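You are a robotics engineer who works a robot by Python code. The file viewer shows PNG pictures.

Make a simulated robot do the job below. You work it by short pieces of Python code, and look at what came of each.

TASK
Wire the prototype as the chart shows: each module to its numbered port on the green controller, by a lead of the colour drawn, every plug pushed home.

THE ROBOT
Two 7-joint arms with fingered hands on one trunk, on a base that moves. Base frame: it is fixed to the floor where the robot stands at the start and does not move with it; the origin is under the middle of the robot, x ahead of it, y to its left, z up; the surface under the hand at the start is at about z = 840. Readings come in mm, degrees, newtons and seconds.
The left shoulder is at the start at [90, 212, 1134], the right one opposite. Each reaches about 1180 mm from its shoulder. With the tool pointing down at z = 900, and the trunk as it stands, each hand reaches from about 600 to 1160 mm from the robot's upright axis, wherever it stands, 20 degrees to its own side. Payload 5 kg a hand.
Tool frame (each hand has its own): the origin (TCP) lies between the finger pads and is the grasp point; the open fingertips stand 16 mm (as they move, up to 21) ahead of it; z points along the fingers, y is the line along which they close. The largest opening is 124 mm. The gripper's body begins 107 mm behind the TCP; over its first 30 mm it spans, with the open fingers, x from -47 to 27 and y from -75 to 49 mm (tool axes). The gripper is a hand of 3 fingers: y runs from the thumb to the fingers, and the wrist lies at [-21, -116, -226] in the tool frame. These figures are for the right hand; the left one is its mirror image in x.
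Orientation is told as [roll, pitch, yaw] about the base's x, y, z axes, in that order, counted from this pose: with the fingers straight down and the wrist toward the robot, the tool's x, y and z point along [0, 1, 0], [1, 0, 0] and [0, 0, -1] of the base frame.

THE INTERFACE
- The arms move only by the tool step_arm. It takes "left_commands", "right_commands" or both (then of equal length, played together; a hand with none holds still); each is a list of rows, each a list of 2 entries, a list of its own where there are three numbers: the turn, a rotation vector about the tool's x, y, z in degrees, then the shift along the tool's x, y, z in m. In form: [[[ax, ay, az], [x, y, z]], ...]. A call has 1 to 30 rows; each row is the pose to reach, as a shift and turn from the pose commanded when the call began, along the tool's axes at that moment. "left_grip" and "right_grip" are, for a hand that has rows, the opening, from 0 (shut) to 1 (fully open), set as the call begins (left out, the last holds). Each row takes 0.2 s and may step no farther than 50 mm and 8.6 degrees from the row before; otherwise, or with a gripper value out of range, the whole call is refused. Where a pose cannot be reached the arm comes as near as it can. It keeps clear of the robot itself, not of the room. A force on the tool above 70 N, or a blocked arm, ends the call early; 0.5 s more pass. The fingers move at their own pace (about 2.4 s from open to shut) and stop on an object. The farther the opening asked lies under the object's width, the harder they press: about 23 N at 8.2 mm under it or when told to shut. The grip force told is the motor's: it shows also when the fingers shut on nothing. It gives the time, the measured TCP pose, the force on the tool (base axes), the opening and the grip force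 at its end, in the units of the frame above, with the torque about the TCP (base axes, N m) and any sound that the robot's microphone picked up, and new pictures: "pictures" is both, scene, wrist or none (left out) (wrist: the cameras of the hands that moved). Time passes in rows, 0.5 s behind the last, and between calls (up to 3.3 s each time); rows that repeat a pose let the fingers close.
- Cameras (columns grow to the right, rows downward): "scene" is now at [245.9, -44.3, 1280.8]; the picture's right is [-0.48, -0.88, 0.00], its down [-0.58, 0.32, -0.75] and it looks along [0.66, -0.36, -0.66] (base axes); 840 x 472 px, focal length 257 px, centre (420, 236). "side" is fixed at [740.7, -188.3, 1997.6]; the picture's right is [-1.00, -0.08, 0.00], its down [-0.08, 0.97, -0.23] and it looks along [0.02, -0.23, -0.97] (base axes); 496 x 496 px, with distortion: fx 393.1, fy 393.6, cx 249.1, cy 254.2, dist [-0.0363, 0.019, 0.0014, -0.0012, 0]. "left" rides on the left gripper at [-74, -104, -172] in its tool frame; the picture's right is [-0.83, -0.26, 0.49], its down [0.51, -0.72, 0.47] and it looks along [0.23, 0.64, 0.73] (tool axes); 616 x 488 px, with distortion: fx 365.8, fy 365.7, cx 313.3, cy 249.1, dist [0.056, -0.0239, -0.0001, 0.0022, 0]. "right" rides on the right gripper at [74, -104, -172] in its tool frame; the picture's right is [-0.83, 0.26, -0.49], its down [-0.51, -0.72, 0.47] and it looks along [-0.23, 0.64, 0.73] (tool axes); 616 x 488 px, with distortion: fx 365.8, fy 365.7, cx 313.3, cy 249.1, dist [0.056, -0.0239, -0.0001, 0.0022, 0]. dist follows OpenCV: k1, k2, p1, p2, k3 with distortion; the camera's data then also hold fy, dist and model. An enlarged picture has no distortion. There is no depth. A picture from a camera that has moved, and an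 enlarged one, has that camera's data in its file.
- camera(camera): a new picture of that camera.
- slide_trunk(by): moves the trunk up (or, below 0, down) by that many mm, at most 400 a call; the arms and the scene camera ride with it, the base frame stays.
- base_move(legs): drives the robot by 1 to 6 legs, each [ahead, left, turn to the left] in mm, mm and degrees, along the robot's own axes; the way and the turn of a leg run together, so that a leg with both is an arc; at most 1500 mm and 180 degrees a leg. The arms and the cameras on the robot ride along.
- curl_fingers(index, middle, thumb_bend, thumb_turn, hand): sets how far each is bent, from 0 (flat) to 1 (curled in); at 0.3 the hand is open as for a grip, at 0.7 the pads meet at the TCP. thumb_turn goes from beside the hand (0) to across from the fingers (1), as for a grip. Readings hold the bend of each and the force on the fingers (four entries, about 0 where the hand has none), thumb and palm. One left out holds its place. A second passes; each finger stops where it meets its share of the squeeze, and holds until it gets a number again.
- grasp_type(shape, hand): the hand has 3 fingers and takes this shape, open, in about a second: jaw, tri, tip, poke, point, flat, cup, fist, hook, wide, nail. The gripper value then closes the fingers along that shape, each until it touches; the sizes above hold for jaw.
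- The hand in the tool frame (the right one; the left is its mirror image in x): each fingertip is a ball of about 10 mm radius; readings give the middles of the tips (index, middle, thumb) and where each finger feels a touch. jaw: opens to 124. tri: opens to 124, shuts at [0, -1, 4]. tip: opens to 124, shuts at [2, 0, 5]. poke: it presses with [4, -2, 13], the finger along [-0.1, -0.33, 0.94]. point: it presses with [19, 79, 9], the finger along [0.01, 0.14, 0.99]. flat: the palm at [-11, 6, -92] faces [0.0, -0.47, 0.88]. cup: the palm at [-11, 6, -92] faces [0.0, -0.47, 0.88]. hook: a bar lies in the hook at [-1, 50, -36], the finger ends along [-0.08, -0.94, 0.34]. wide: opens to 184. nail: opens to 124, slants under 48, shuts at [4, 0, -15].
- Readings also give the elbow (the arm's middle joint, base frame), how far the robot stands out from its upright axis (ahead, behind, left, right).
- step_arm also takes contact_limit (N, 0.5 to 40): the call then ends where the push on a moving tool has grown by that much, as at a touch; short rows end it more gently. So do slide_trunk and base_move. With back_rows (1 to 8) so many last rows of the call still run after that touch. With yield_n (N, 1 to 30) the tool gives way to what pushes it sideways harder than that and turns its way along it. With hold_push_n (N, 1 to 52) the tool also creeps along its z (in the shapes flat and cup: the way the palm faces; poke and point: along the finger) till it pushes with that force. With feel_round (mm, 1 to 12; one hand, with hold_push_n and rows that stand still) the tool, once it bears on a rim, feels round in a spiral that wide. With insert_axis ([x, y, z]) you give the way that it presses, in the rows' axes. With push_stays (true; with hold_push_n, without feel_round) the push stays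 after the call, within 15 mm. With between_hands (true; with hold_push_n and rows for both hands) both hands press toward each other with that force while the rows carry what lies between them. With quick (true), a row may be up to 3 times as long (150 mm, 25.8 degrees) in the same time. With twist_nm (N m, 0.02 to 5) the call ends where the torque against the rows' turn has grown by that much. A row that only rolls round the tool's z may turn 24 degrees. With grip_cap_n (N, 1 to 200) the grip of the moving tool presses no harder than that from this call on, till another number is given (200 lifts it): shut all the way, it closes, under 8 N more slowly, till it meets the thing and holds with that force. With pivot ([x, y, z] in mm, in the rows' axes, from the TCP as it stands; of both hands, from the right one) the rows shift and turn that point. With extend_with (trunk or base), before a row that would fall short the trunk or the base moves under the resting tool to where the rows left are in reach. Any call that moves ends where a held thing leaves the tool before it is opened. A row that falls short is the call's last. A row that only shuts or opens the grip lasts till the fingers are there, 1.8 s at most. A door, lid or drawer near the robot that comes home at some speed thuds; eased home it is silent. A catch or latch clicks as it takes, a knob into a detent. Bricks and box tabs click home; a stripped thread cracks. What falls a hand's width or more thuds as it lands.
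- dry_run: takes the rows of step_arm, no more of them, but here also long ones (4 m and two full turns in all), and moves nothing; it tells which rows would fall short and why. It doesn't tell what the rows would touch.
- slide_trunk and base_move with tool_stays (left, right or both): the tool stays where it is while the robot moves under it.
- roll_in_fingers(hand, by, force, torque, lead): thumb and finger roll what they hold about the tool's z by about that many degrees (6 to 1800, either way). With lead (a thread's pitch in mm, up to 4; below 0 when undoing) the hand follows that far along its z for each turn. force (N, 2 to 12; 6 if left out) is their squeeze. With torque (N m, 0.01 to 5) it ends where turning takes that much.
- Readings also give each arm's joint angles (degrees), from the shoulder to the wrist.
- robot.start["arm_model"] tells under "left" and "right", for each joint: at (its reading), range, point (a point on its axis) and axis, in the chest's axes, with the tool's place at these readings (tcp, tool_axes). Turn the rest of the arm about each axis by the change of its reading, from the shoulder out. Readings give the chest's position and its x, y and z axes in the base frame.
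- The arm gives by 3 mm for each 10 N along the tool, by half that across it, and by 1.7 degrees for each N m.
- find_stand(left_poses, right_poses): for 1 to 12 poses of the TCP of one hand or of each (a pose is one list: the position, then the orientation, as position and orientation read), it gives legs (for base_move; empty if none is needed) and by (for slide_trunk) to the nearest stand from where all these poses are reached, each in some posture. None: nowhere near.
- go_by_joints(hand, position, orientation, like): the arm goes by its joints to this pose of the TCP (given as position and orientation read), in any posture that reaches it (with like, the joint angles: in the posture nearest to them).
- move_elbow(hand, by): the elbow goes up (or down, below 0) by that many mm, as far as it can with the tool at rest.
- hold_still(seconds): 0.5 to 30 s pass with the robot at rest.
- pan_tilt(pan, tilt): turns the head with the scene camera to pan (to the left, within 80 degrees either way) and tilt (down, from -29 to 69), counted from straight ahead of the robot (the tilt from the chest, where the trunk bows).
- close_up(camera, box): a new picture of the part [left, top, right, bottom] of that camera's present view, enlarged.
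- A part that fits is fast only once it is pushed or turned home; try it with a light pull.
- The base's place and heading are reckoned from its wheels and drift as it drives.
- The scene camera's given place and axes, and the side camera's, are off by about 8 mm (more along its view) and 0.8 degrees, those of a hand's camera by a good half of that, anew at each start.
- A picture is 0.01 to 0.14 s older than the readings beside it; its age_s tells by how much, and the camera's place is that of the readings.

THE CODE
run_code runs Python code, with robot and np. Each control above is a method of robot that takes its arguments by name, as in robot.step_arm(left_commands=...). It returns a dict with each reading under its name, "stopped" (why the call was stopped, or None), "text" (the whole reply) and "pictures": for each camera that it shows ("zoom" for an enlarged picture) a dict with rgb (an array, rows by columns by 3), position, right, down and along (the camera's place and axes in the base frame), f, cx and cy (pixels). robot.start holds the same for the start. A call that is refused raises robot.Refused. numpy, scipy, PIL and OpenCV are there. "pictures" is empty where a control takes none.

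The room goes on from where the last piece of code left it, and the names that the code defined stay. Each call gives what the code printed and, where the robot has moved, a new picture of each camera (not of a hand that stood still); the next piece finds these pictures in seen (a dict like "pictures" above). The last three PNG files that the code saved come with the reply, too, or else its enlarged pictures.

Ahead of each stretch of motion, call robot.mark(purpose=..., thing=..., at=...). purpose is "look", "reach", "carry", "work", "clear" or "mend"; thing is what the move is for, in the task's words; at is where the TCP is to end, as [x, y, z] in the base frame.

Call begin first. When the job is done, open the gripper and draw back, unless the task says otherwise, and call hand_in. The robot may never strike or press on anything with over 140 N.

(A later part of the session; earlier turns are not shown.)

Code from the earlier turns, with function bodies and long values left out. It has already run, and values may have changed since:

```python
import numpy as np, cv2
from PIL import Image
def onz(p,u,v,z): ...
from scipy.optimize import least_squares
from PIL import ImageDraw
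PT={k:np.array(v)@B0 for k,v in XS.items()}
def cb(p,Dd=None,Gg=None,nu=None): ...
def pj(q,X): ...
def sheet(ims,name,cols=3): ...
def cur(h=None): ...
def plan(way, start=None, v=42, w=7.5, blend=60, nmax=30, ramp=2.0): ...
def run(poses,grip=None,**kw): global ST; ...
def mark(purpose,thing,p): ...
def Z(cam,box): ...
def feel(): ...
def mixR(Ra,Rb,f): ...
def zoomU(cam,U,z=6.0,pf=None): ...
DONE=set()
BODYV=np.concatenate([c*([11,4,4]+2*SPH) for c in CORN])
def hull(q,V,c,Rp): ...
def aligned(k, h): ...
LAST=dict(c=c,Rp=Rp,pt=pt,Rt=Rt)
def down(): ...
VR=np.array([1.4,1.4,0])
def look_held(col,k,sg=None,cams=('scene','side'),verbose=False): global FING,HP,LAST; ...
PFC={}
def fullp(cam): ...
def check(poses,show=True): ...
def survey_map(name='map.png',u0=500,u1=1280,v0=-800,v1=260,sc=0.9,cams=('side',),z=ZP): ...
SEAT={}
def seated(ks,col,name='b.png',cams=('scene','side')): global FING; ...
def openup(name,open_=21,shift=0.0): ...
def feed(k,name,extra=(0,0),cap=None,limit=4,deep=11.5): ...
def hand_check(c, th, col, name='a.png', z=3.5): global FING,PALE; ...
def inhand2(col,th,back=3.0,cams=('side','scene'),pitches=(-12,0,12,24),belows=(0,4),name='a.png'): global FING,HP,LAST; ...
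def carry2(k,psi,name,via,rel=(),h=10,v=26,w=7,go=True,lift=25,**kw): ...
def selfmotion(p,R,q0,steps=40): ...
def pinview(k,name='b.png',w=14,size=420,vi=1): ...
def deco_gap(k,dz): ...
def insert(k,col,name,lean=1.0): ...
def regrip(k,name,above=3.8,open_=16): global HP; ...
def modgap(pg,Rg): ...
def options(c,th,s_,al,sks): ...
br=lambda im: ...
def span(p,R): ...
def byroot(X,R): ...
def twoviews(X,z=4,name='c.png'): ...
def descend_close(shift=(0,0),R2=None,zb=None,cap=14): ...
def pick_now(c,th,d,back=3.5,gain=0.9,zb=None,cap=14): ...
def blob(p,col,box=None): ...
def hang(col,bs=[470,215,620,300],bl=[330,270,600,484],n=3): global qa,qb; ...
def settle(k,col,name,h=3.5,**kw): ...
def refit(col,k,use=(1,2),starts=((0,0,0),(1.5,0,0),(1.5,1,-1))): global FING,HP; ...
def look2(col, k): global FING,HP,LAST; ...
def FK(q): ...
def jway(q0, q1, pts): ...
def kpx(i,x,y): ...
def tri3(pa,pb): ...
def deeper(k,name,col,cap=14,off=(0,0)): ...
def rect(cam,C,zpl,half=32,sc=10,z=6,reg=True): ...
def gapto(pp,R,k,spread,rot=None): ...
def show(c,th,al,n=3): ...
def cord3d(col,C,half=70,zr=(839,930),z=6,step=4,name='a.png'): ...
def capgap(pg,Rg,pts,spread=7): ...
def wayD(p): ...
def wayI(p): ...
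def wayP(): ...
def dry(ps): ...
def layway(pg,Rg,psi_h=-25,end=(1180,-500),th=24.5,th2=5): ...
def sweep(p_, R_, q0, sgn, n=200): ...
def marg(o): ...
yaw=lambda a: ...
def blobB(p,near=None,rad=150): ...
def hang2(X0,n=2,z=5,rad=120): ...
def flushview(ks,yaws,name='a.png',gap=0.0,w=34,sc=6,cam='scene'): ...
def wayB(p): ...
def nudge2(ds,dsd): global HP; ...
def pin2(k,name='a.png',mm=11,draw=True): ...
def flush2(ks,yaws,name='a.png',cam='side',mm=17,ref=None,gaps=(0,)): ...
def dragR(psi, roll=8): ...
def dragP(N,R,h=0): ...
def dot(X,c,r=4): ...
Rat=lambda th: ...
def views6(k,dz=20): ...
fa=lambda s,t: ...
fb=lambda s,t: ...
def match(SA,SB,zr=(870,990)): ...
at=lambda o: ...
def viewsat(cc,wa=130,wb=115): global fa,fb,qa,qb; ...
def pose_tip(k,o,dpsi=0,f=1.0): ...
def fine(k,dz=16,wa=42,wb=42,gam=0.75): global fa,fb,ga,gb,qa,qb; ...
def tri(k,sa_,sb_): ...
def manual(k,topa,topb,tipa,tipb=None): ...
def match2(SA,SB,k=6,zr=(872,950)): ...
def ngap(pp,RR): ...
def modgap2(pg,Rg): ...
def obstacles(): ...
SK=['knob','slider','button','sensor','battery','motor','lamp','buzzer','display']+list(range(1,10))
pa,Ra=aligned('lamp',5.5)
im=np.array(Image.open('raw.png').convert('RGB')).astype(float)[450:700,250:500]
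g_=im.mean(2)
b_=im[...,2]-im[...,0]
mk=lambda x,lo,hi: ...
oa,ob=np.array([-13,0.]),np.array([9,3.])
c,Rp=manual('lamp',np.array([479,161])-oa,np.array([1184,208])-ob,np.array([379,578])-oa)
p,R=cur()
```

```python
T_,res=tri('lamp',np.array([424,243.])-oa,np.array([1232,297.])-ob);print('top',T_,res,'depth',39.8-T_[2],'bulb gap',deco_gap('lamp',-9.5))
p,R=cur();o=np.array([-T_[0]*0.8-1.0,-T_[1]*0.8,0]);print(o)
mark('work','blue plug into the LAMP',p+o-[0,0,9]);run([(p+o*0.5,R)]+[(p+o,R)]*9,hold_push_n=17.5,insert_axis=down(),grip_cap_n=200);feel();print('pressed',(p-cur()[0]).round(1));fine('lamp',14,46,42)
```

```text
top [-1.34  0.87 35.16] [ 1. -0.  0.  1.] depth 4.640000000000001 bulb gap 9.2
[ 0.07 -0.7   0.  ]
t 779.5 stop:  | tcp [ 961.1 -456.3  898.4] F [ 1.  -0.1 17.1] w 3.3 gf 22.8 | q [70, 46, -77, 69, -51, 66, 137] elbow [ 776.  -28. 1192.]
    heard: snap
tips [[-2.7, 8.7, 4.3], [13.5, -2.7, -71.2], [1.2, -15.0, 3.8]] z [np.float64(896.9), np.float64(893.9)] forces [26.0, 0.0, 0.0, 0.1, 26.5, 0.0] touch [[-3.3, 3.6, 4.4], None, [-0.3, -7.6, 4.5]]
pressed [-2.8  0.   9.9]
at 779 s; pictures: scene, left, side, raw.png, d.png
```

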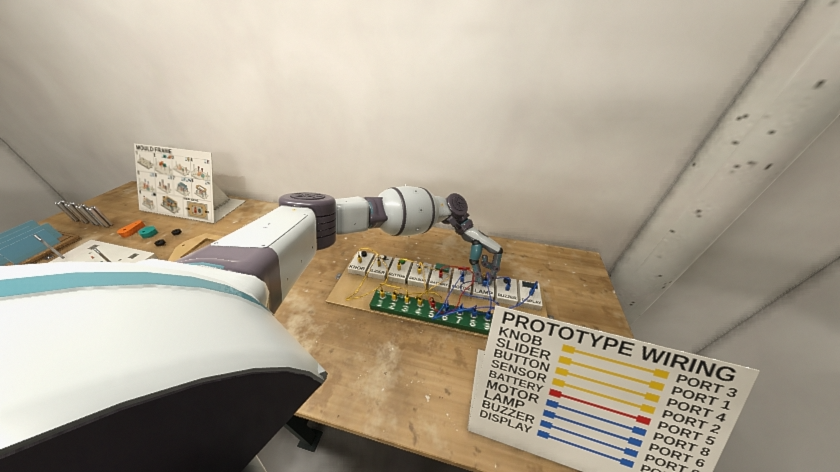

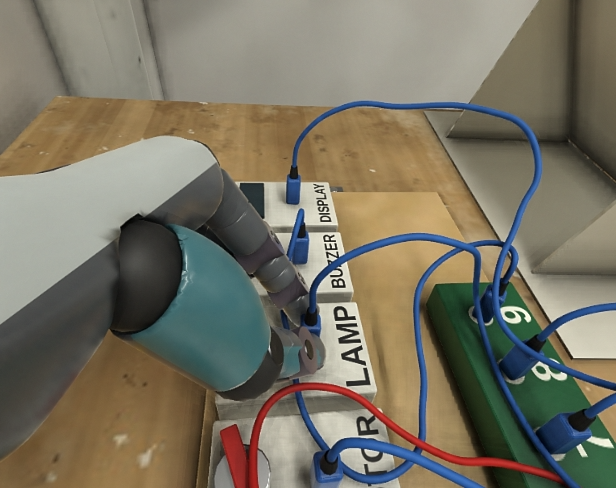

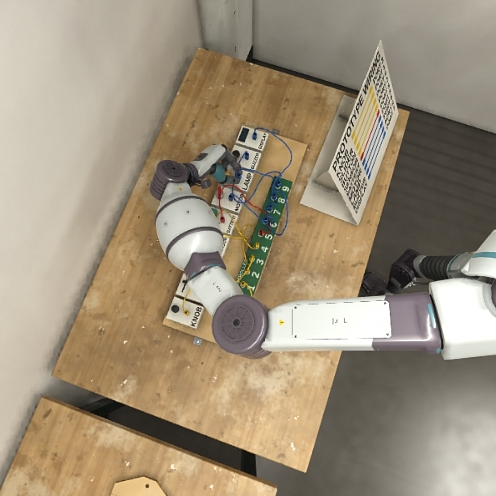

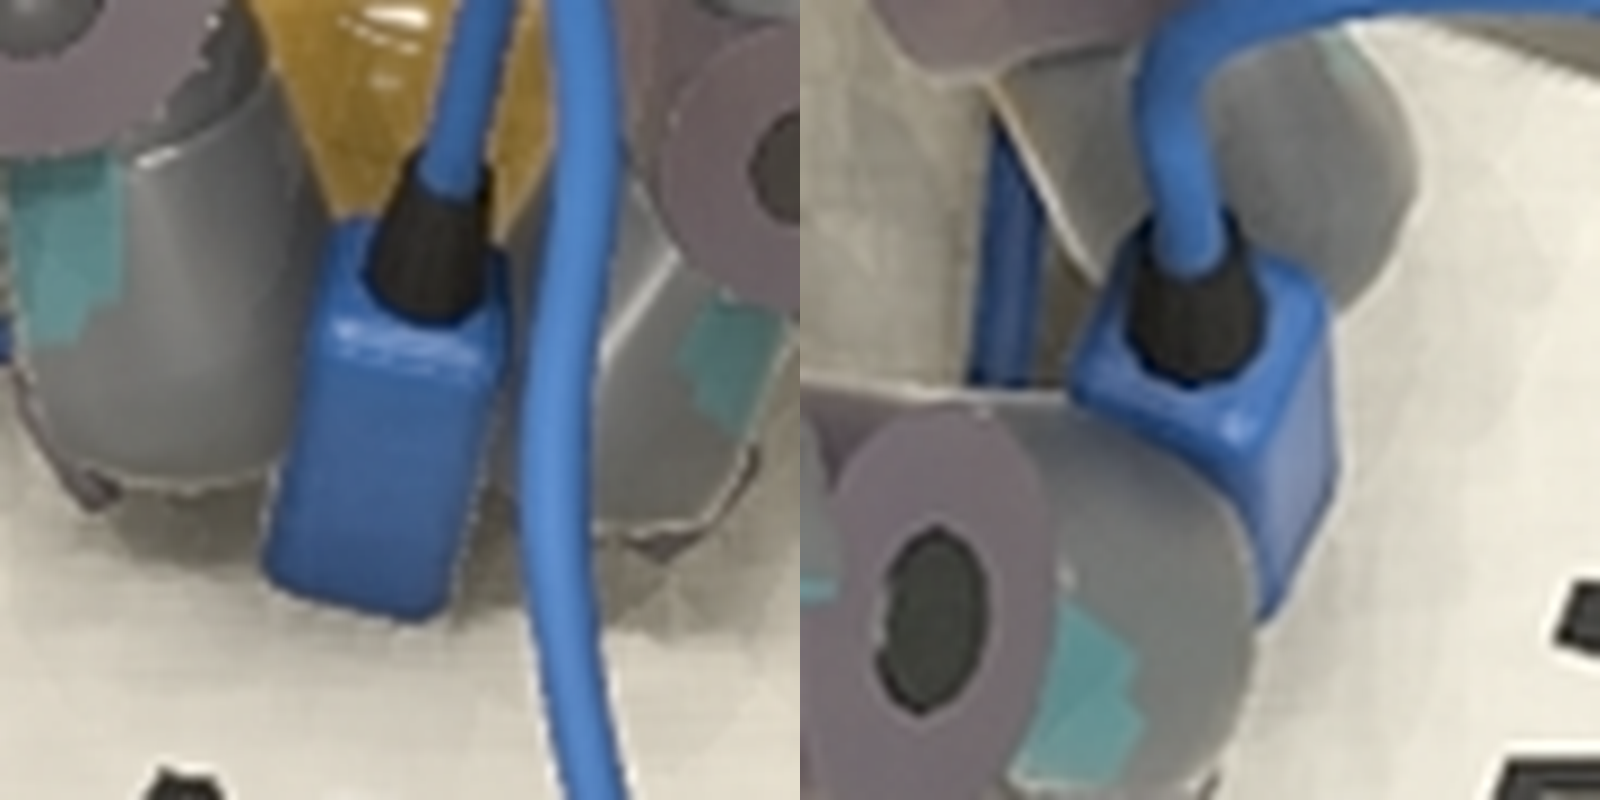

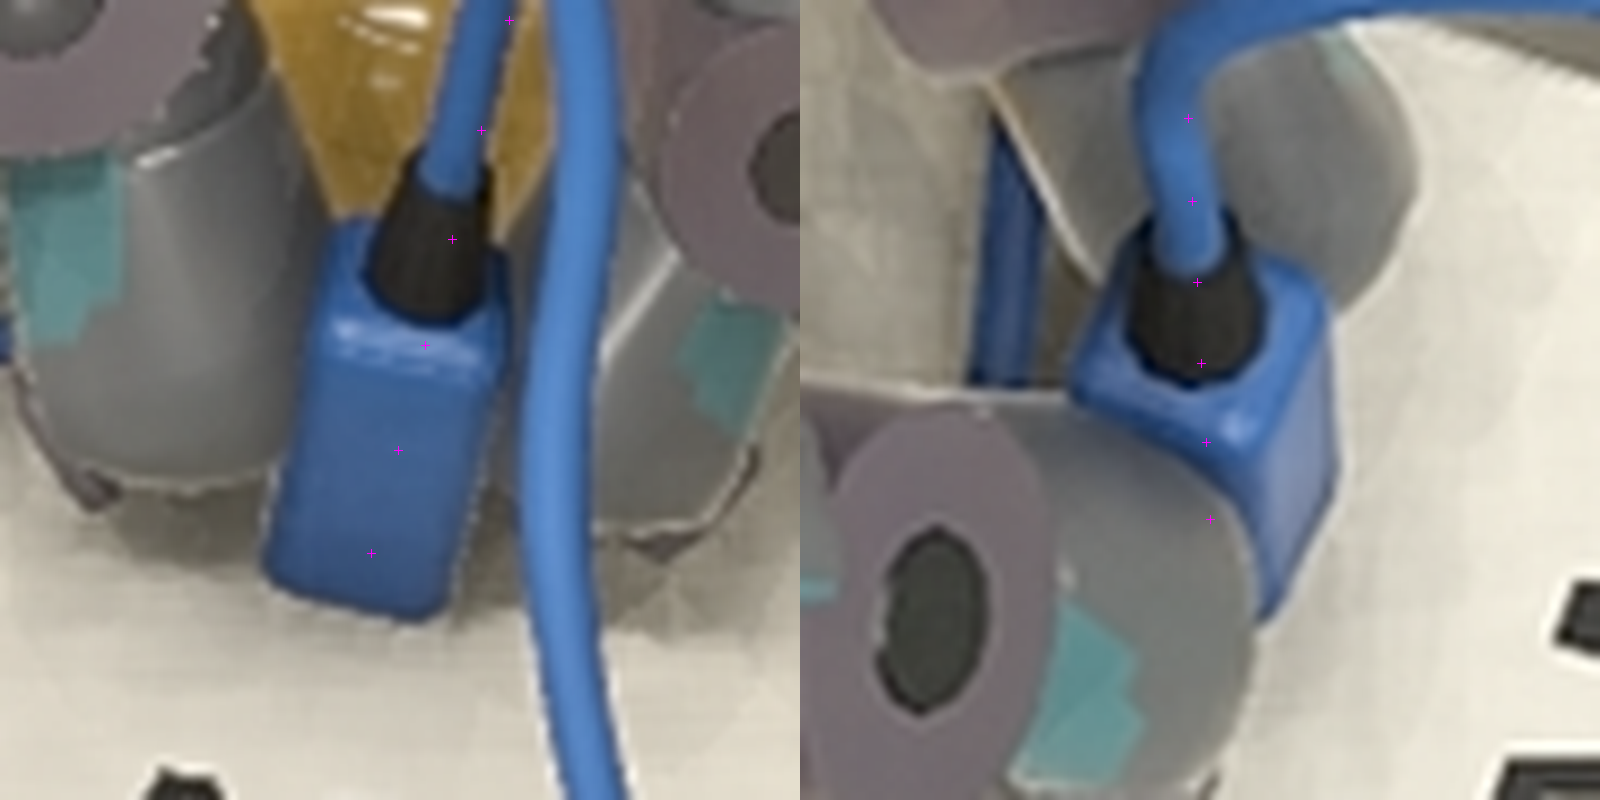

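```python
T_,res=tri('lamp',np.array([427,274.])-oa,np.array([1195,318.])-ob);print('top',T_,res,'(26 = flush)')
openup('blue plug in the LAMP',21);feel()
viewsat(PT['lamp']+[10,5,30],130,115)
```

```text
top [ 0.68  0.16 25.9 ] [-0.  0. -0. -0.] (26 = flush)
t 780.7 stop:  | tcp [ 959.8 -455.8  897.6] F [-0.  -0.2 -0.1] w 23.2 gf 0.0 | q [71, 47, -77, 70, -52, 65, 137] elbow [ 777.  -23. 1192.]
tips [[-1.1, 22.2, 5.0], [12.1, -4.8, -56.3], [-0.2, -21.6, 3.8]] z [np.float64(895.0), np.float64(893.7)] forces [0.0, 0.0, 0.0, 0.1, 0.0, 0.0] touch None
at 781 s; pictures: scene, left, side, d.png
```

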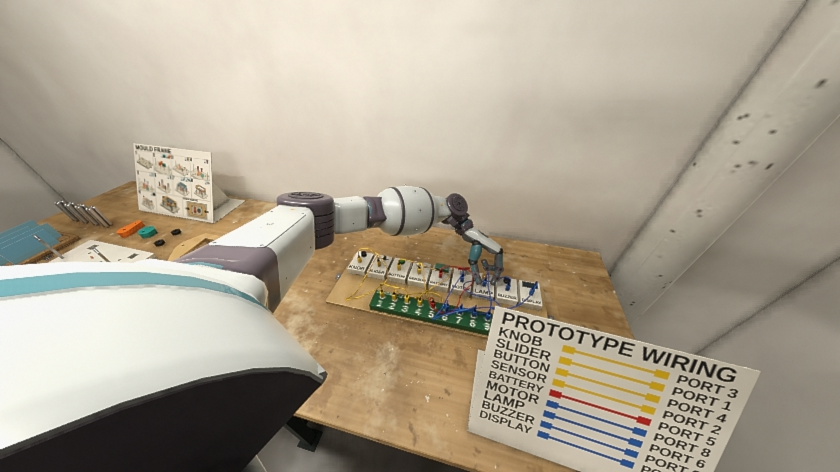

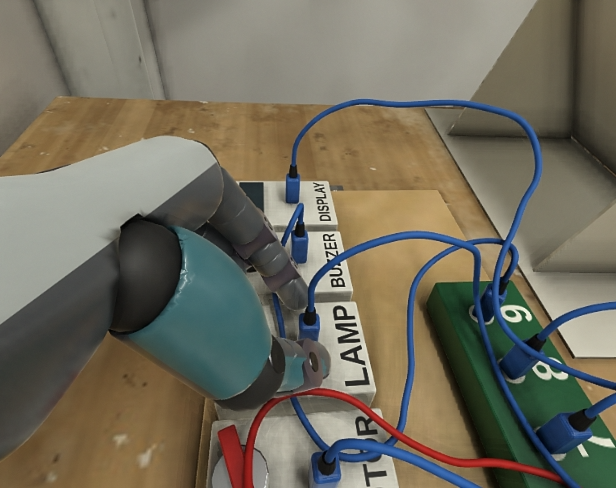

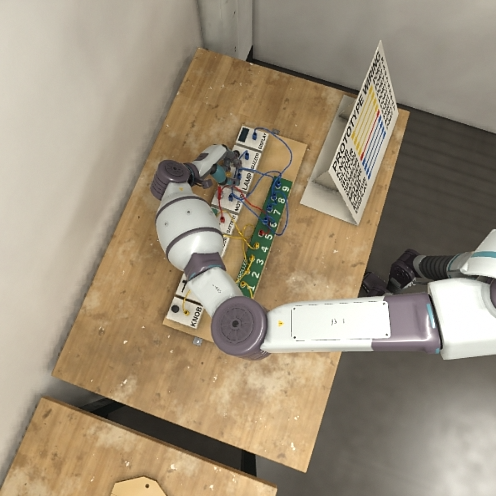

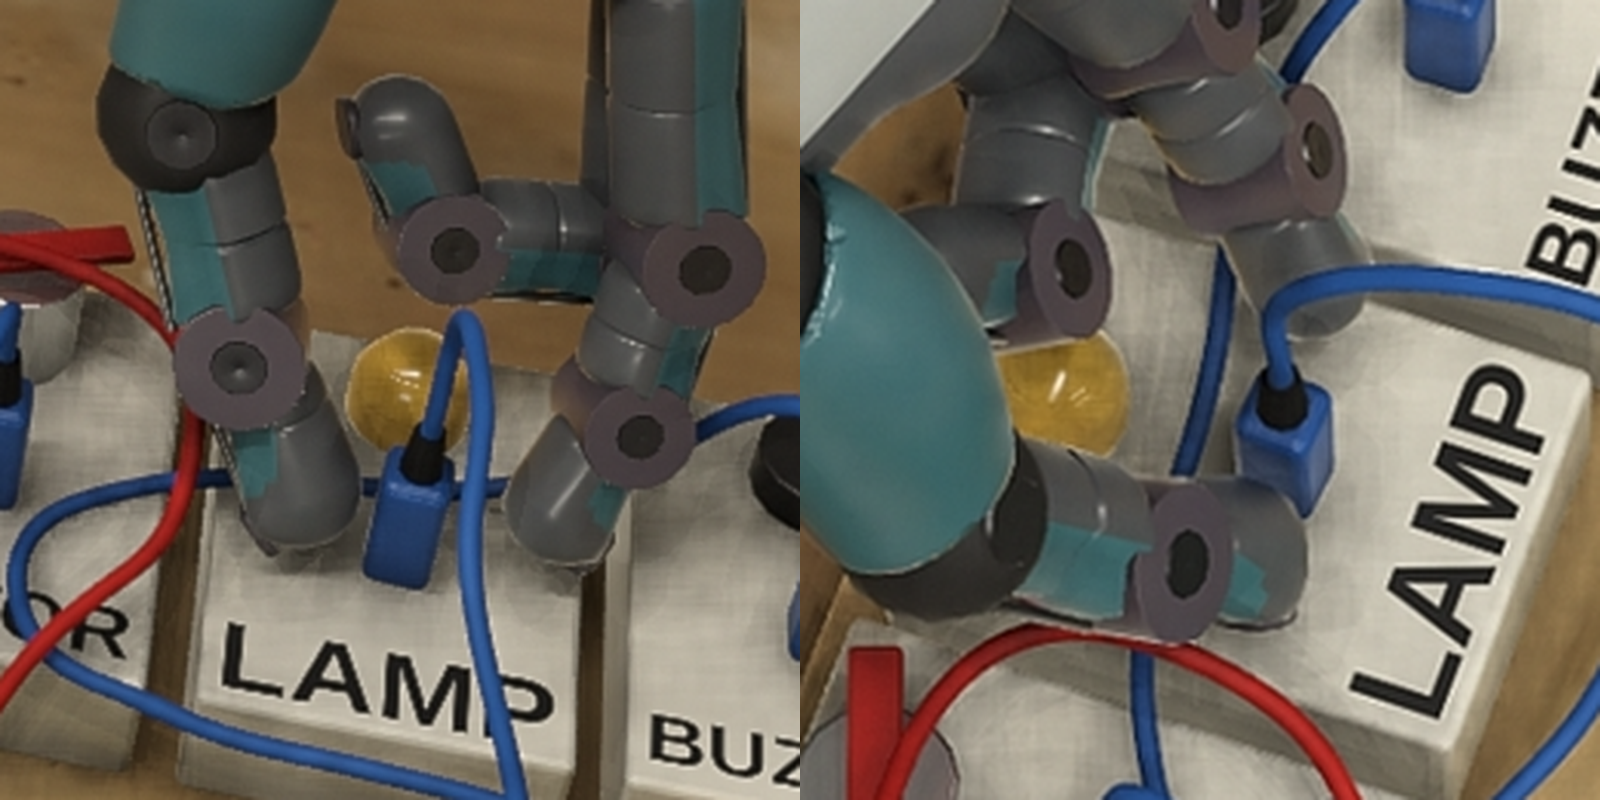

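```python
DONE.add('lamp');print({k:(round(v[1])) for k,v in SEAT.items()})
ims=[]
for k in SK:
    a=zoomU('scene',PT[k]+[0,0,12],z=6);q=cb(a);P,z=pj(q,PT[k]+[0,0,14]);w=int(24*q['f']/z[0]);l,t=int(P[0,0])-w,int(P[0,1])-w;sc=300/2/w
    im=Image.fromarray(np.clip((a['rgb']/255.)**0.8*285,0,255).astype(np.uint8)).crop((l,t,l+2*w,t+2*w)).resize((300,300),Image.LANCZOS);d=ImageDraw.Draw(im)
    for h_ in(0,26):
        x,y=(pj(q,PT[k]+[0,0,h_])[0][0]-[l,t]+0.5)*sc;d.line([(x-4,y),(x+4,y)],fill=(255,0,255));d.line([(x,y-4),(x,y+4)],fill=(255,0,255))
    d.text((4,4),str(k),fill=(255,0,255));ims.append(im)
sheet(ims,'a.png',6)
```

```text
{'slider': 31, 'sensor': 25, 1: 45, 2: 87, 'knob': 74, 'button': 22, 4: 78, 3: 81, 5: 90, 'buzzer': 0, 8: 16, 9: 54, 'motor': 2, 'battery': 8, 7: 4, 'display': 67}
at 781 s; pictures: a.png
```

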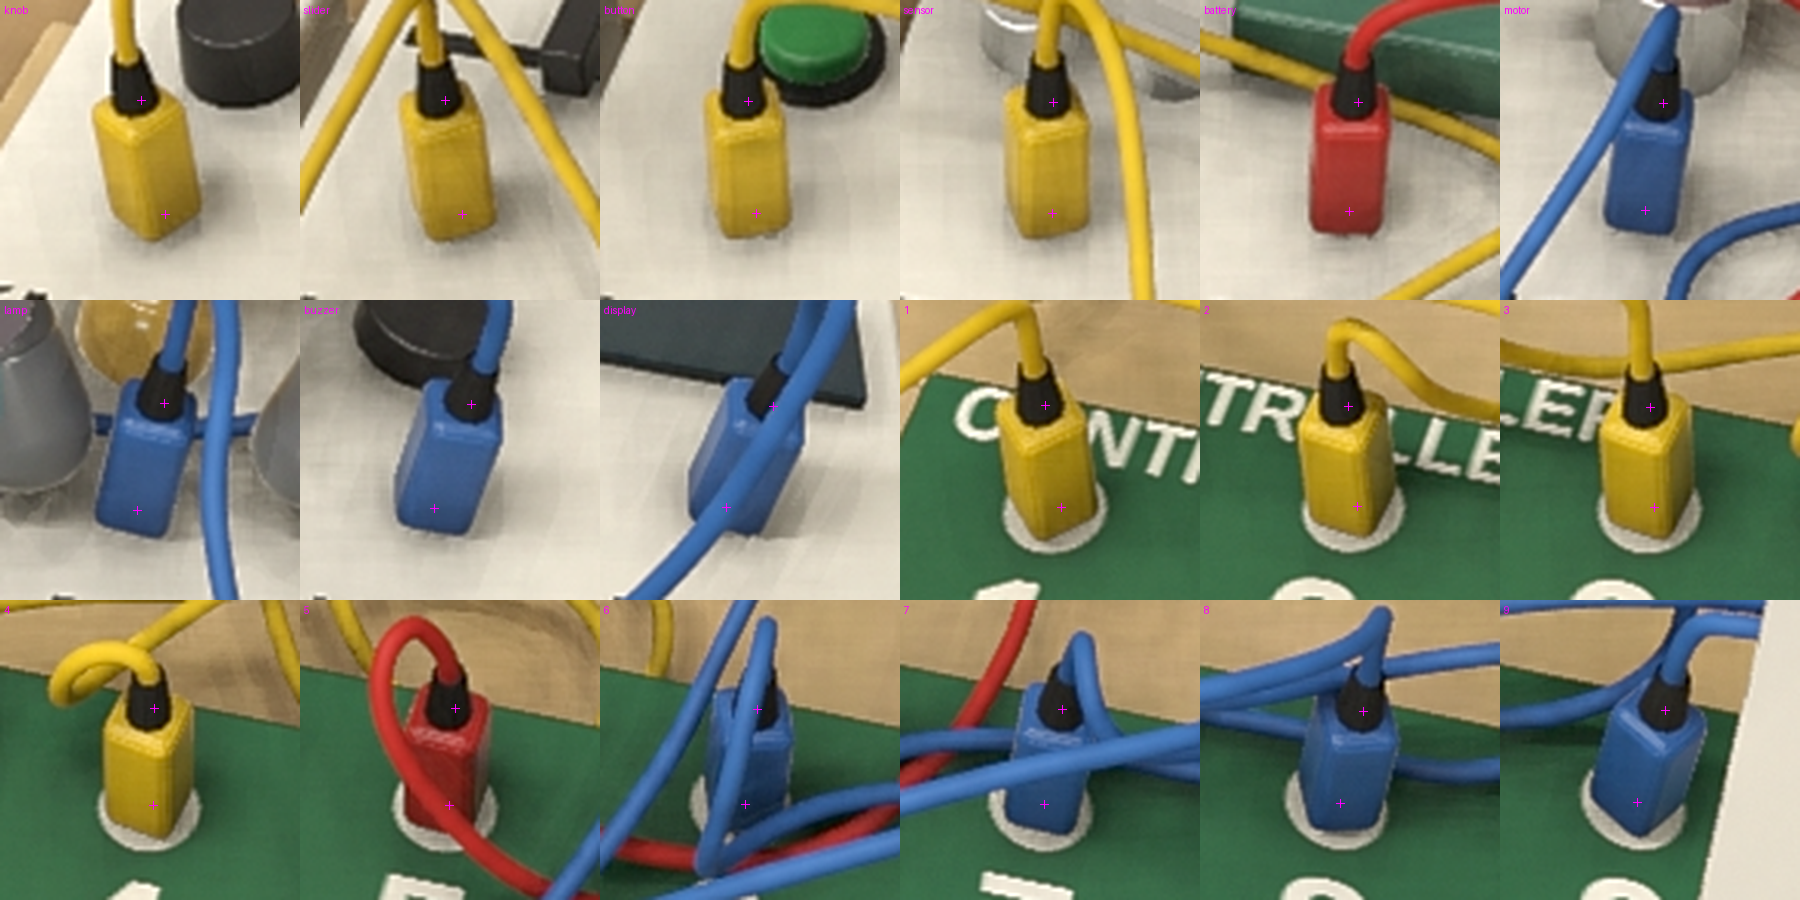

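```python
p,R=cur();pa=p-16*R[:,2]+[0,-1,4];pe=np.array([720,40,1090.]);Re=dragR(-100,0)
ps=plan([(pa,R),(pa+[2,0,125],R),(np.array([900,-300,1085.]),mixR(R,Re,0.3)),(pe,Re)],v=36,w=7,blend=36,ramp=4);r=check(ps)
n=next(i for i,(a_,b_) in enumerate(ps) if a_[2]>1000)+1;print(n,ps[n-1][0].round())
if 'every row is in reach' in r['text']:
    mark('clear','wired prototype',pe)
    run(plan([(pa,R),(pa+[2,0,110],R)],v=26,blend=16,ramp=2.5))
    ps=plan([(np.array([915,-330,1075.]),mixR(R,Re,0.25)),(pe,Re)],v=40,w=7,blend=80,ramp=3);r=check(ps)
    if 'every row is in reach' in r['text']: run(ps,grip=0.8);feel()
PFC.clear();survey_map('map.png',740,1100,-720,80,1.9)
```

```text
24 rows; model ok True margin 25 arm clr(chart,table,wall) [301. 125. 135.] hand clr [229.  18. 135.] end q [ 77. 121. -84. 119. -47.  68.  88.] elbow [ 359.  274. 1453.]
dry: every row is in reach
5 [ 970. -455. 1001.]
t 782.7 stop:  | tcp [ 971.6 -454.5 1023.4] F [-0.4 -0.1  0.4] w 20.7 gf 0.1 | q [78, 51, -76, 77, -52, 69, 146] elbow [ 782.   -4. 1248.]
18 rows; model ok True margin 25 arm clr(chart,table,wall) [325. 236. 137.] hand clr [228. 142. 137.] end q [ 76. 121. -84. 119. -47.  68.  88.] elbow [ 360.  274. 1457.]
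dry: every row is in reach
t 786.8 stop:  | tcp [ 718.4   41.3 1089.4] F [-0.3  0.1 -0.5] w 101.6 gf 0.0 | q [77, 121, -84, 119, -46, 68, 88] elbow [ 359.  274. 1456.]
tips [[-0.1, 59.2, 6.1], [13.1, -4.8, -57.0], [-0.8, -60.4, 3.8]] z [np.float64(1083.6), np.float64(1085.3)] forces [0.0, 0.1, 0.0, 0.0, 0.0, 0.0] touch None
at 787 s; pictures: scene, left, side, map.png
```

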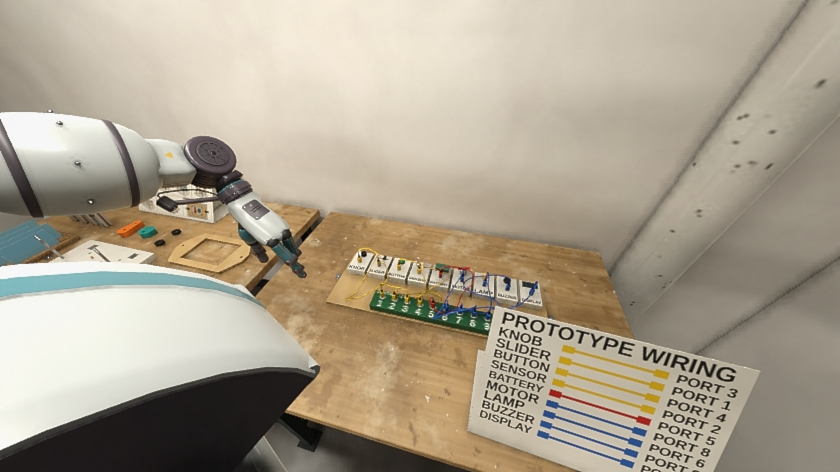

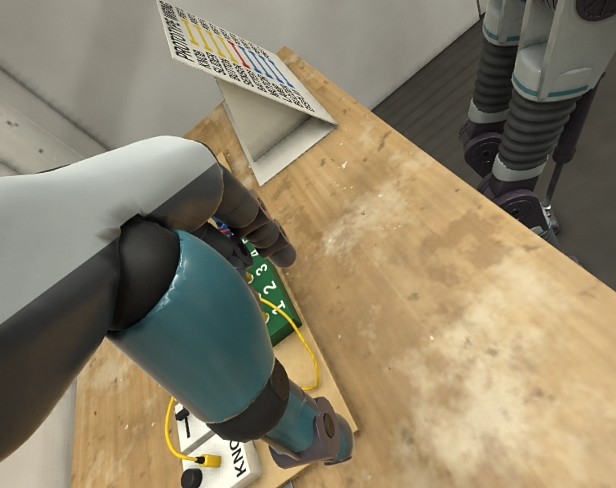

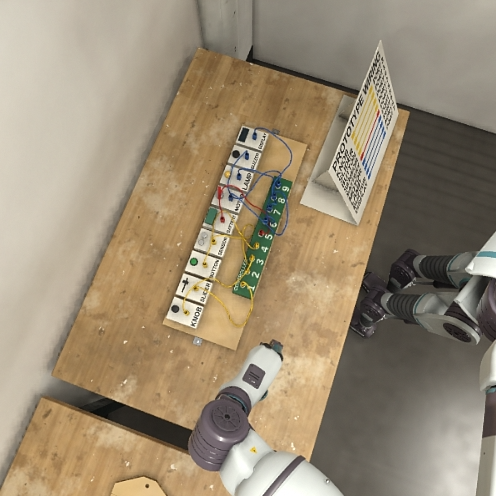

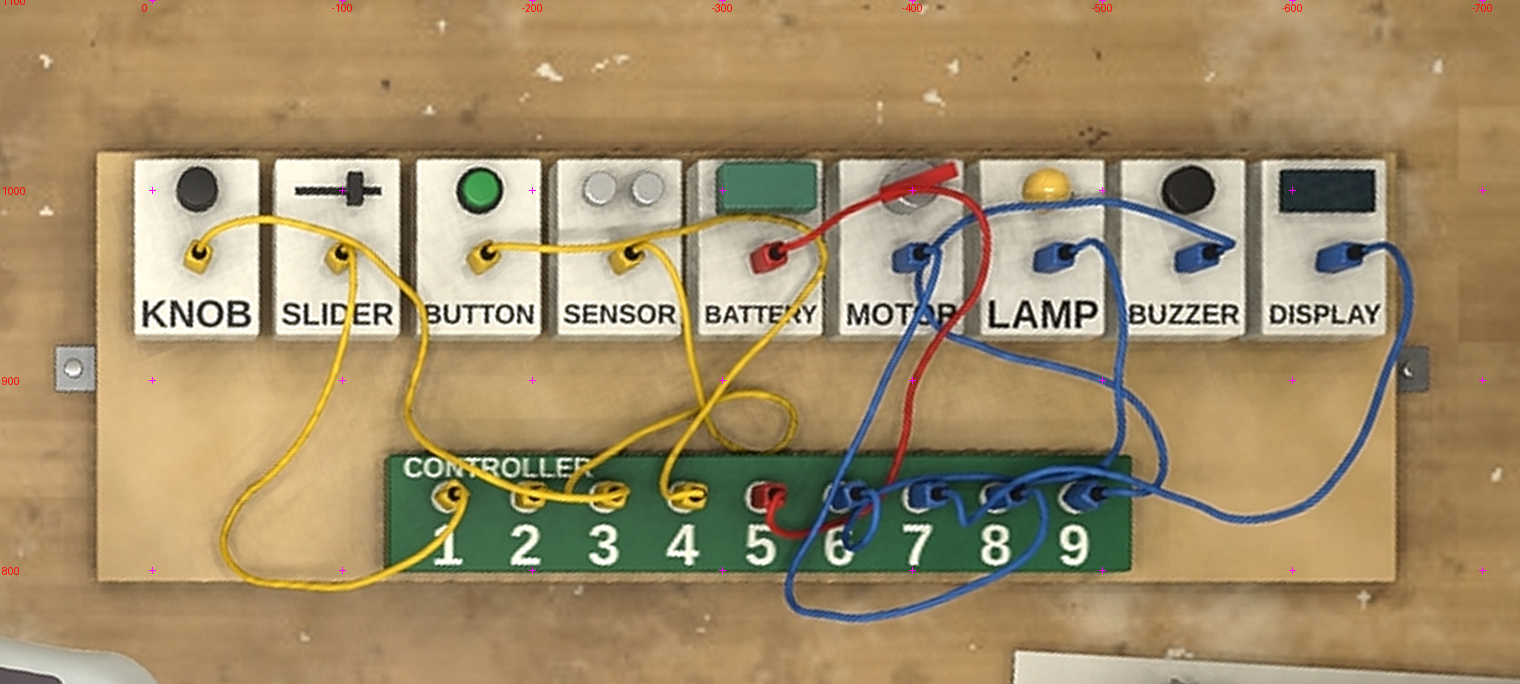

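```python
ch=Z('scene',[465,300,770,472]);Image.fromarray(ch['rgb']).save('c.png')
ims=[];out={}
for k in SK:
    obs=[]
    for cam in('scene','side'):
        As=[zoomU(cam,PT[k]+[0,0,20],z=6) for i in range(2)];q=cb(As[0]);rgb=np.mean([x['rgb'] for x in As],0)
        P,z=pj(q,PT[k]+[0,0,16]);s=q['f']/z[0];w=int(20*s);l,t=int(P[0,0])-w,int(P[0,1])-w;sc=250/2/w
        im=Image.fromarray(np.clip((rgb/255.)**0.8*285,0,255).astype(np.uint8)).crop((l,t,l+2*w,t+2*w)).resize((250,250),Image.LANCZOS)
        # lower edge of the dark sleeve, against where it is for a flush plug
        if cam=='scene':
            P0_,P1_=pj(q,[PT[k]+[0,0,26],PT[k]+[0,0,16]])[0];dn=(P1_-P0_)/10;e=dn/np.linalg.norm(dn);nx=np.array([e[1],-e[0]])
            from scipy import ndimage as ni
            V=rgb.max(2);ts=np.arange(-3,12,0.1);prof=np.array([np.min([ni.map_coordinates(V,[[(P0_+dn*tt+nx*o_*s)[1]],[(P0_+dn*tt+nx*o_*s)[0]]],order=1)[0] for o_ in(-2,-1,0,1,2)]) for tt in ts])
            lo=prof[:45].min();hi=np.percentile(prof[70:],70);i0=prof[:45].argmin();i=i0+np.argmax(prof[i0:]>(lo+hi)/2);out[k]=round(float(ts[i]),1)
        else:
            d=ImageDraw.Draw(im);d.text((4,4),str(k),fill=(255,0,255));ims.append(im)
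print(out);sheet(ims,'a.png',6)
```

```text
{'knob': 3.3, 'slider': 3.8, 'button': 4.2, 'sensor': 4.2, 'battery': 4.5, 'motor': 4.6, 'lamp': 4.6, 'buzzer': 4.6, 'display': 4.2, 1: 4.8, 2: 5.0, 3: 5.3, 4: 6.1, 5: 6.1, 6: 5.3, 7: 6.0, 8: 5.9, 9: 5.8}
at 787 s; pictures: c.png, a.png
```

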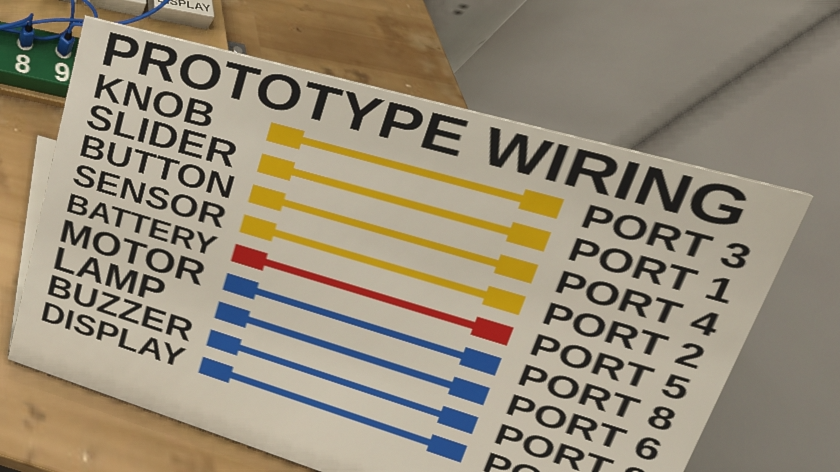

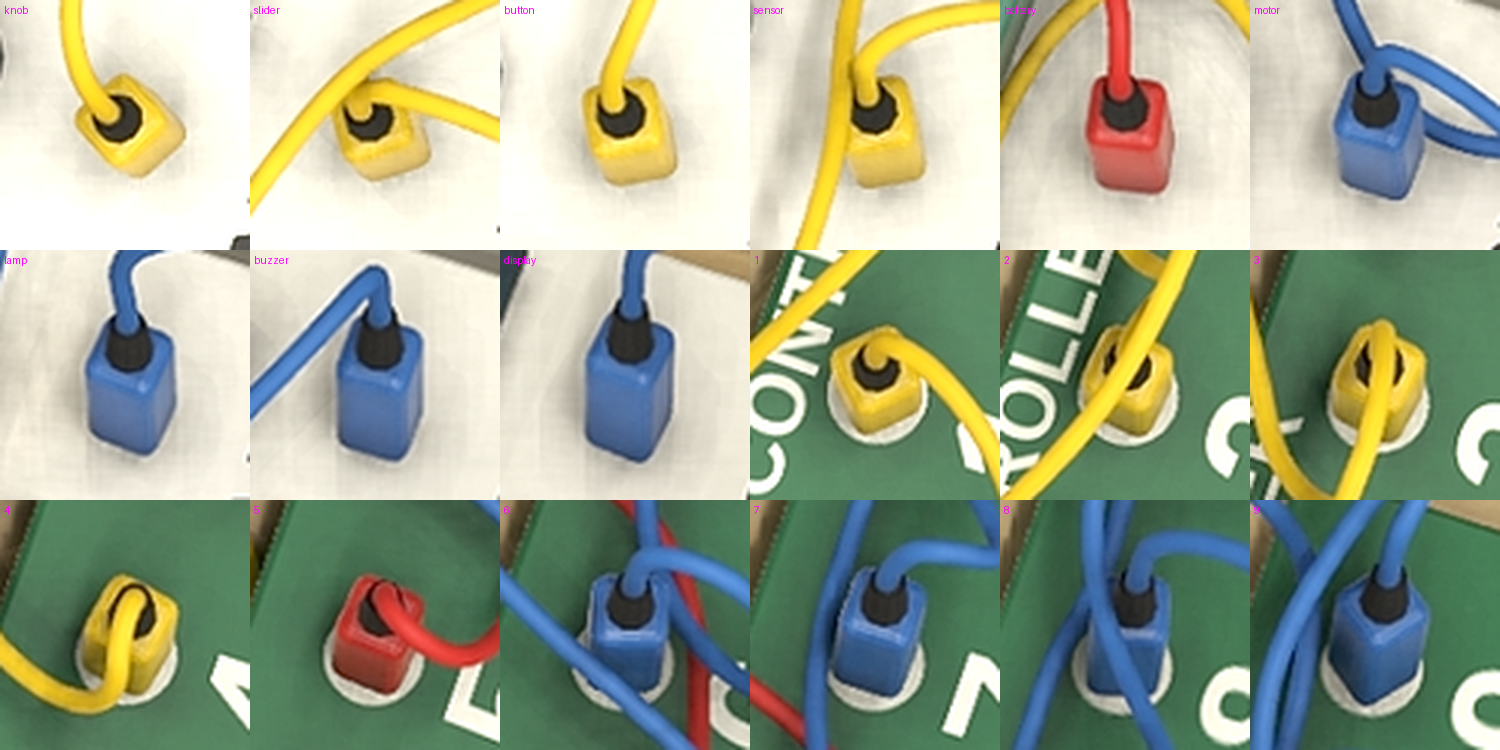

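```python
o_=cb(fullp('scene'))['position'];res_={}
for k in SK:
    v_=o_-PT[k]-[0,0,26];res_[k]=round(3.7*v_[2]/np.hypot(v_[0],v_[1])-out[k],1)
print('height over flush',{k:float(v) for k,v in res_.items()})
fine(6,14,46,42)
```

```text
height over flush {'knob': 0.2, 'slider': -0.1, 'button': -0.3, 'sensor': -0.2, 'battery': -0.4, 'motor': -0.4, 'lamp': -0.5, 'buzzer': -0.6, 'display': -0.3, 1: -0.1, 2: -0.1, 3: -0.3, 4: -1.0, 5: -0.9, 6: -0.0, 7: -0.7, 8: -0.7, 9: -0.6}
at 787 s; pictures: raw.png, d.png
```

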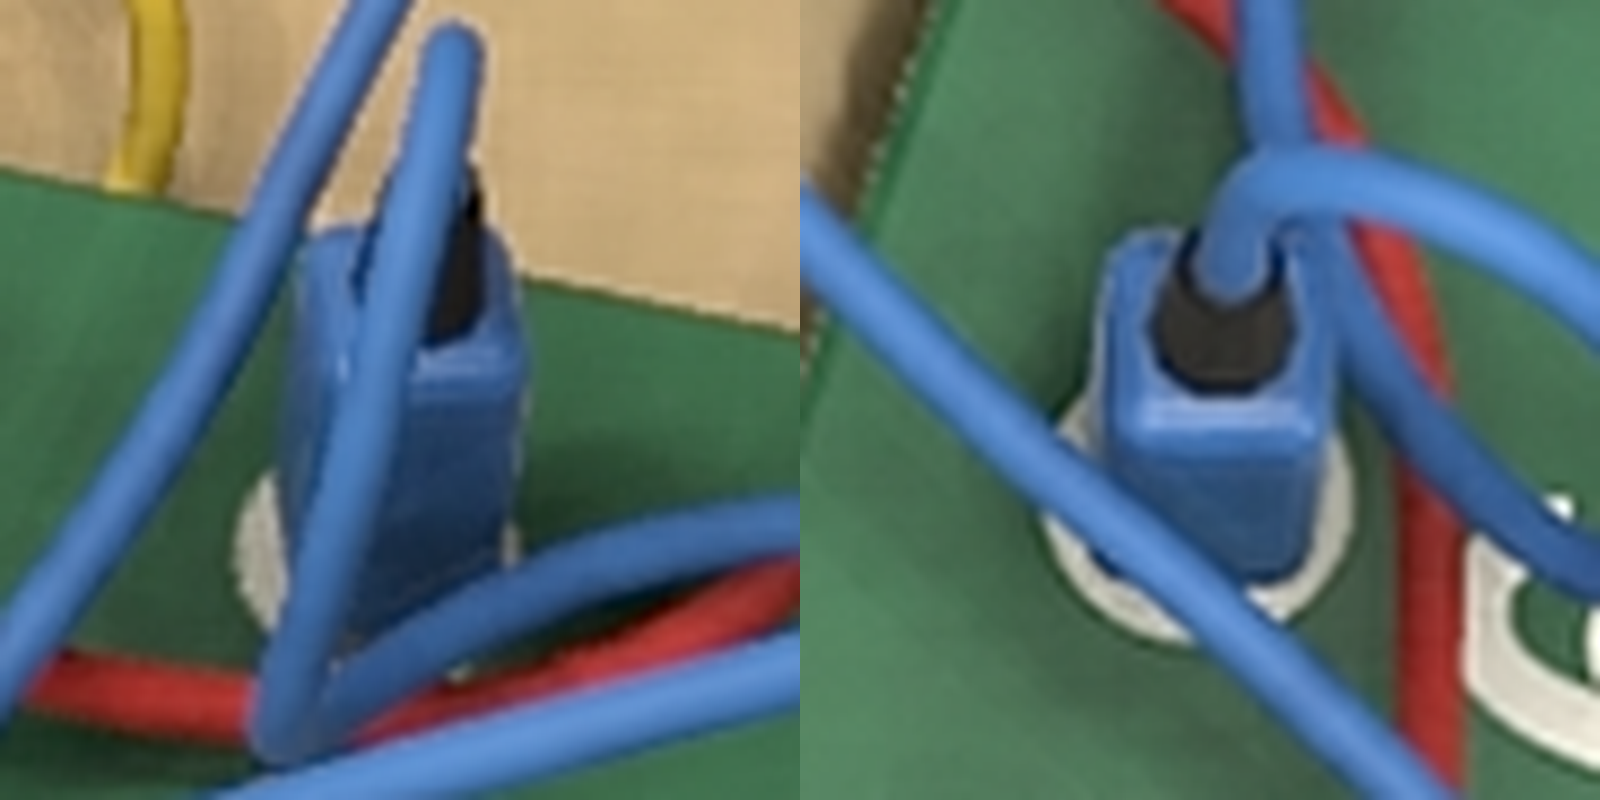

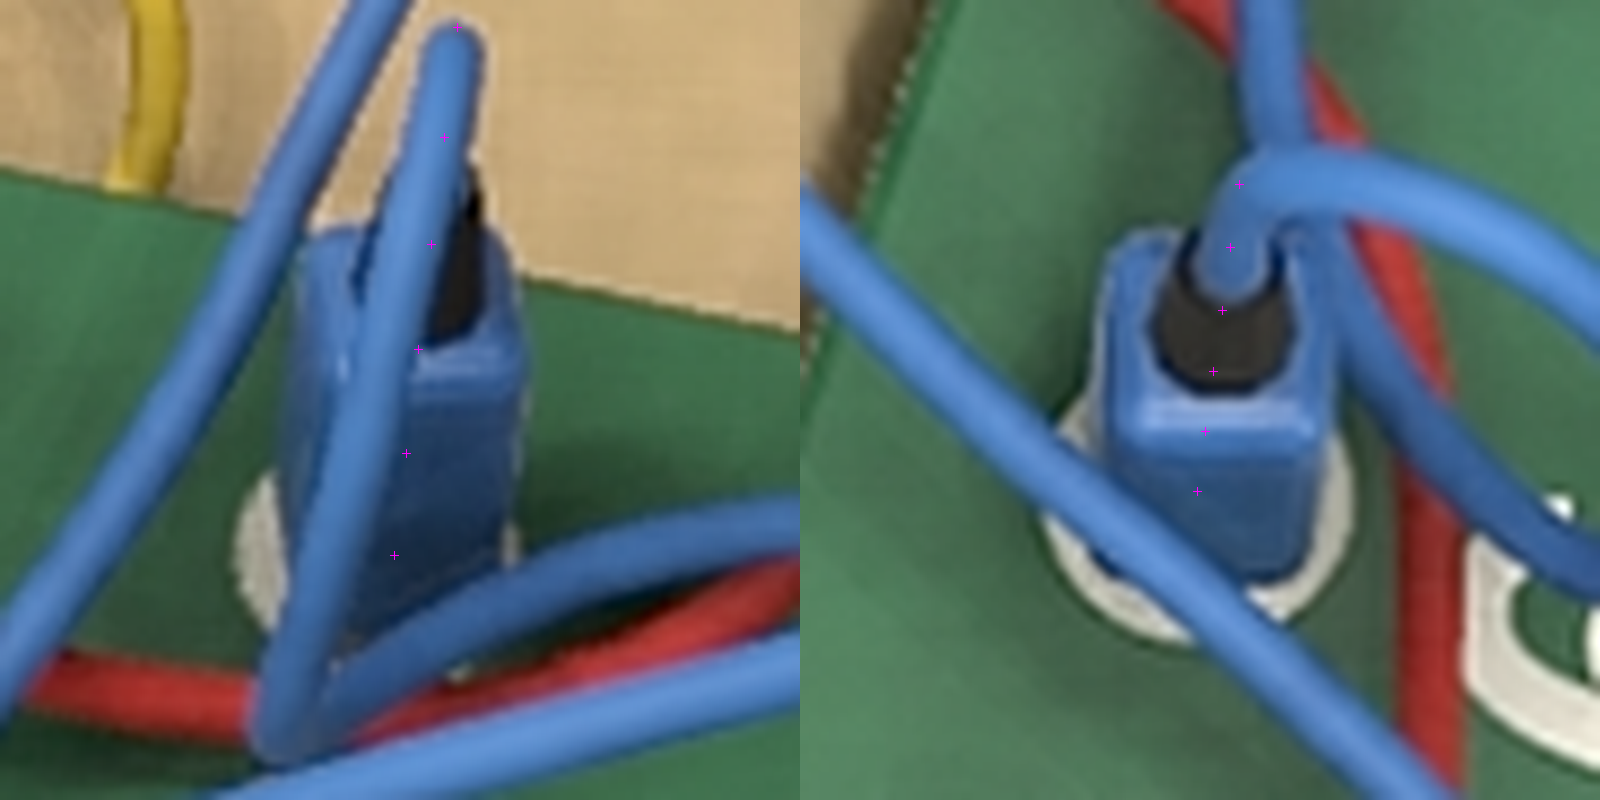

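```python
seated([1,2,3,4,5],{1:'Y',2:'Y',3:'Y',4:'Y',5:'R'},name='b.png')
ims=[]
for k in(1,2,3,4,5,9):
    As=[zoomU('scene',PT[k]+[0,0,6],z=6) for i in range(3)];q=cb(As[0]);rgb=np.mean([x['rgb'] for x in As],0)
    P,z=pj(q,PT[k]+[0,0,3]);s=q['f']/z[0];w=int(13*s);l,t=int(P[0,0])-w,int(P[0,1])-w;sc=500/2/w
    # register on the ring's visible outer edge
    th_=np.radians(np.arange(0,360,4));ring=PT[k]+np.c_[np.cos(th_),np.sin(th_),0*th_]*8.0;M=pj(q,ring)[0];C0=pj(q,PT[k])[0][0];sel=(M[:,1]-C0[1])>-1.0*s
    Rr=rgb[...,0]-0.0*rgb[...,1];pts=[]
    for m in M[sel]:
        ts=np.linspace(0.86,1.3,45);L=C0+(m-C0)*ts[:,None];pr=ni.map_coordinates(Rr,[L[:,1],L[:,0]],order=1);b_=ni.map_coordinates(rgb[...,2],[L[:,1],L[:,0]],order=1)
        if pr[-1]<70 and b_[-1]<90 and pr[:14].max()>120 and b_[:14].max()>100:
            i0=pr[:14].argmax();i=i0+np.argmax(pr[i0:]<(pr[i0]+pr[-1])/2);pts.append(L[i])
    pts=np.array(pts);f=lambda x:[np.linalg.norm(onz(q,*(pp-x),PT[k][2])[:2]-PT[k][:2])-8.1 for pp in pts];x=least_squares(f,[0,0.],loss='soft_l1',f_scale=0.15).x
    im=Image.fromarray(np.clip((rgb/255.)**0.8*285,0,255).astype(np.uint8)).crop((l,t,l+2*w,t+2*w)).resize((500,500),Image.LANCZOS);d=ImageDraw.Draw(im);g_=lambda H:[tuple((h+x-[l,t]+0.5)*sc) for h in np.r_[H,H[:1]]]
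    yw=SEAT[k][1];y_=np.array([np.cos(np.radians(yw)),np.sin(np.radians(yw)),0]);x_=np.array([0,0,-1.]);Rp_=np.stack([x_,y_,np.cross(x_,y_)],1)
    d.line(g_(hull(q,BODYV,PT[k]+[0,0,13],Rp_)),fill=(0,255,0));d.line(g_(M),fill=(255,0,255));d.text((4,4),str(k),fill=(255,0,255));ims.append(im);print(k,len(pts),x.round(1),round(yw))
sheet(ims,'a.png',3)
```

```text
1 gap under the body 0.81 tilt [0. 0.] yaw 44 score 316
2 gap under the body 1.03 tilt [-0.   0.2] yaw 88 score 306
3 gap under the body 0.76 tilt [-0.   0.2] yaw 82 score 312
4 gap under the body 0.72 tilt [ 0.6 -0. ] yaw 80 score 311
5 gap under the body 0.25 tilt [ 0.4 -1.3] yaw 85 score 255
1 41 [-2.1  1. ] 44
2 39 [-1.6  1. ] 88
3 35 [-1.9  1. ] 82
4 35 [-1.7  0.9] 80
5 27 [-1.9  0.9] 85
9 32 [-1.6  0.8] 54
at 787 s; pictures: b.png, a.png
```

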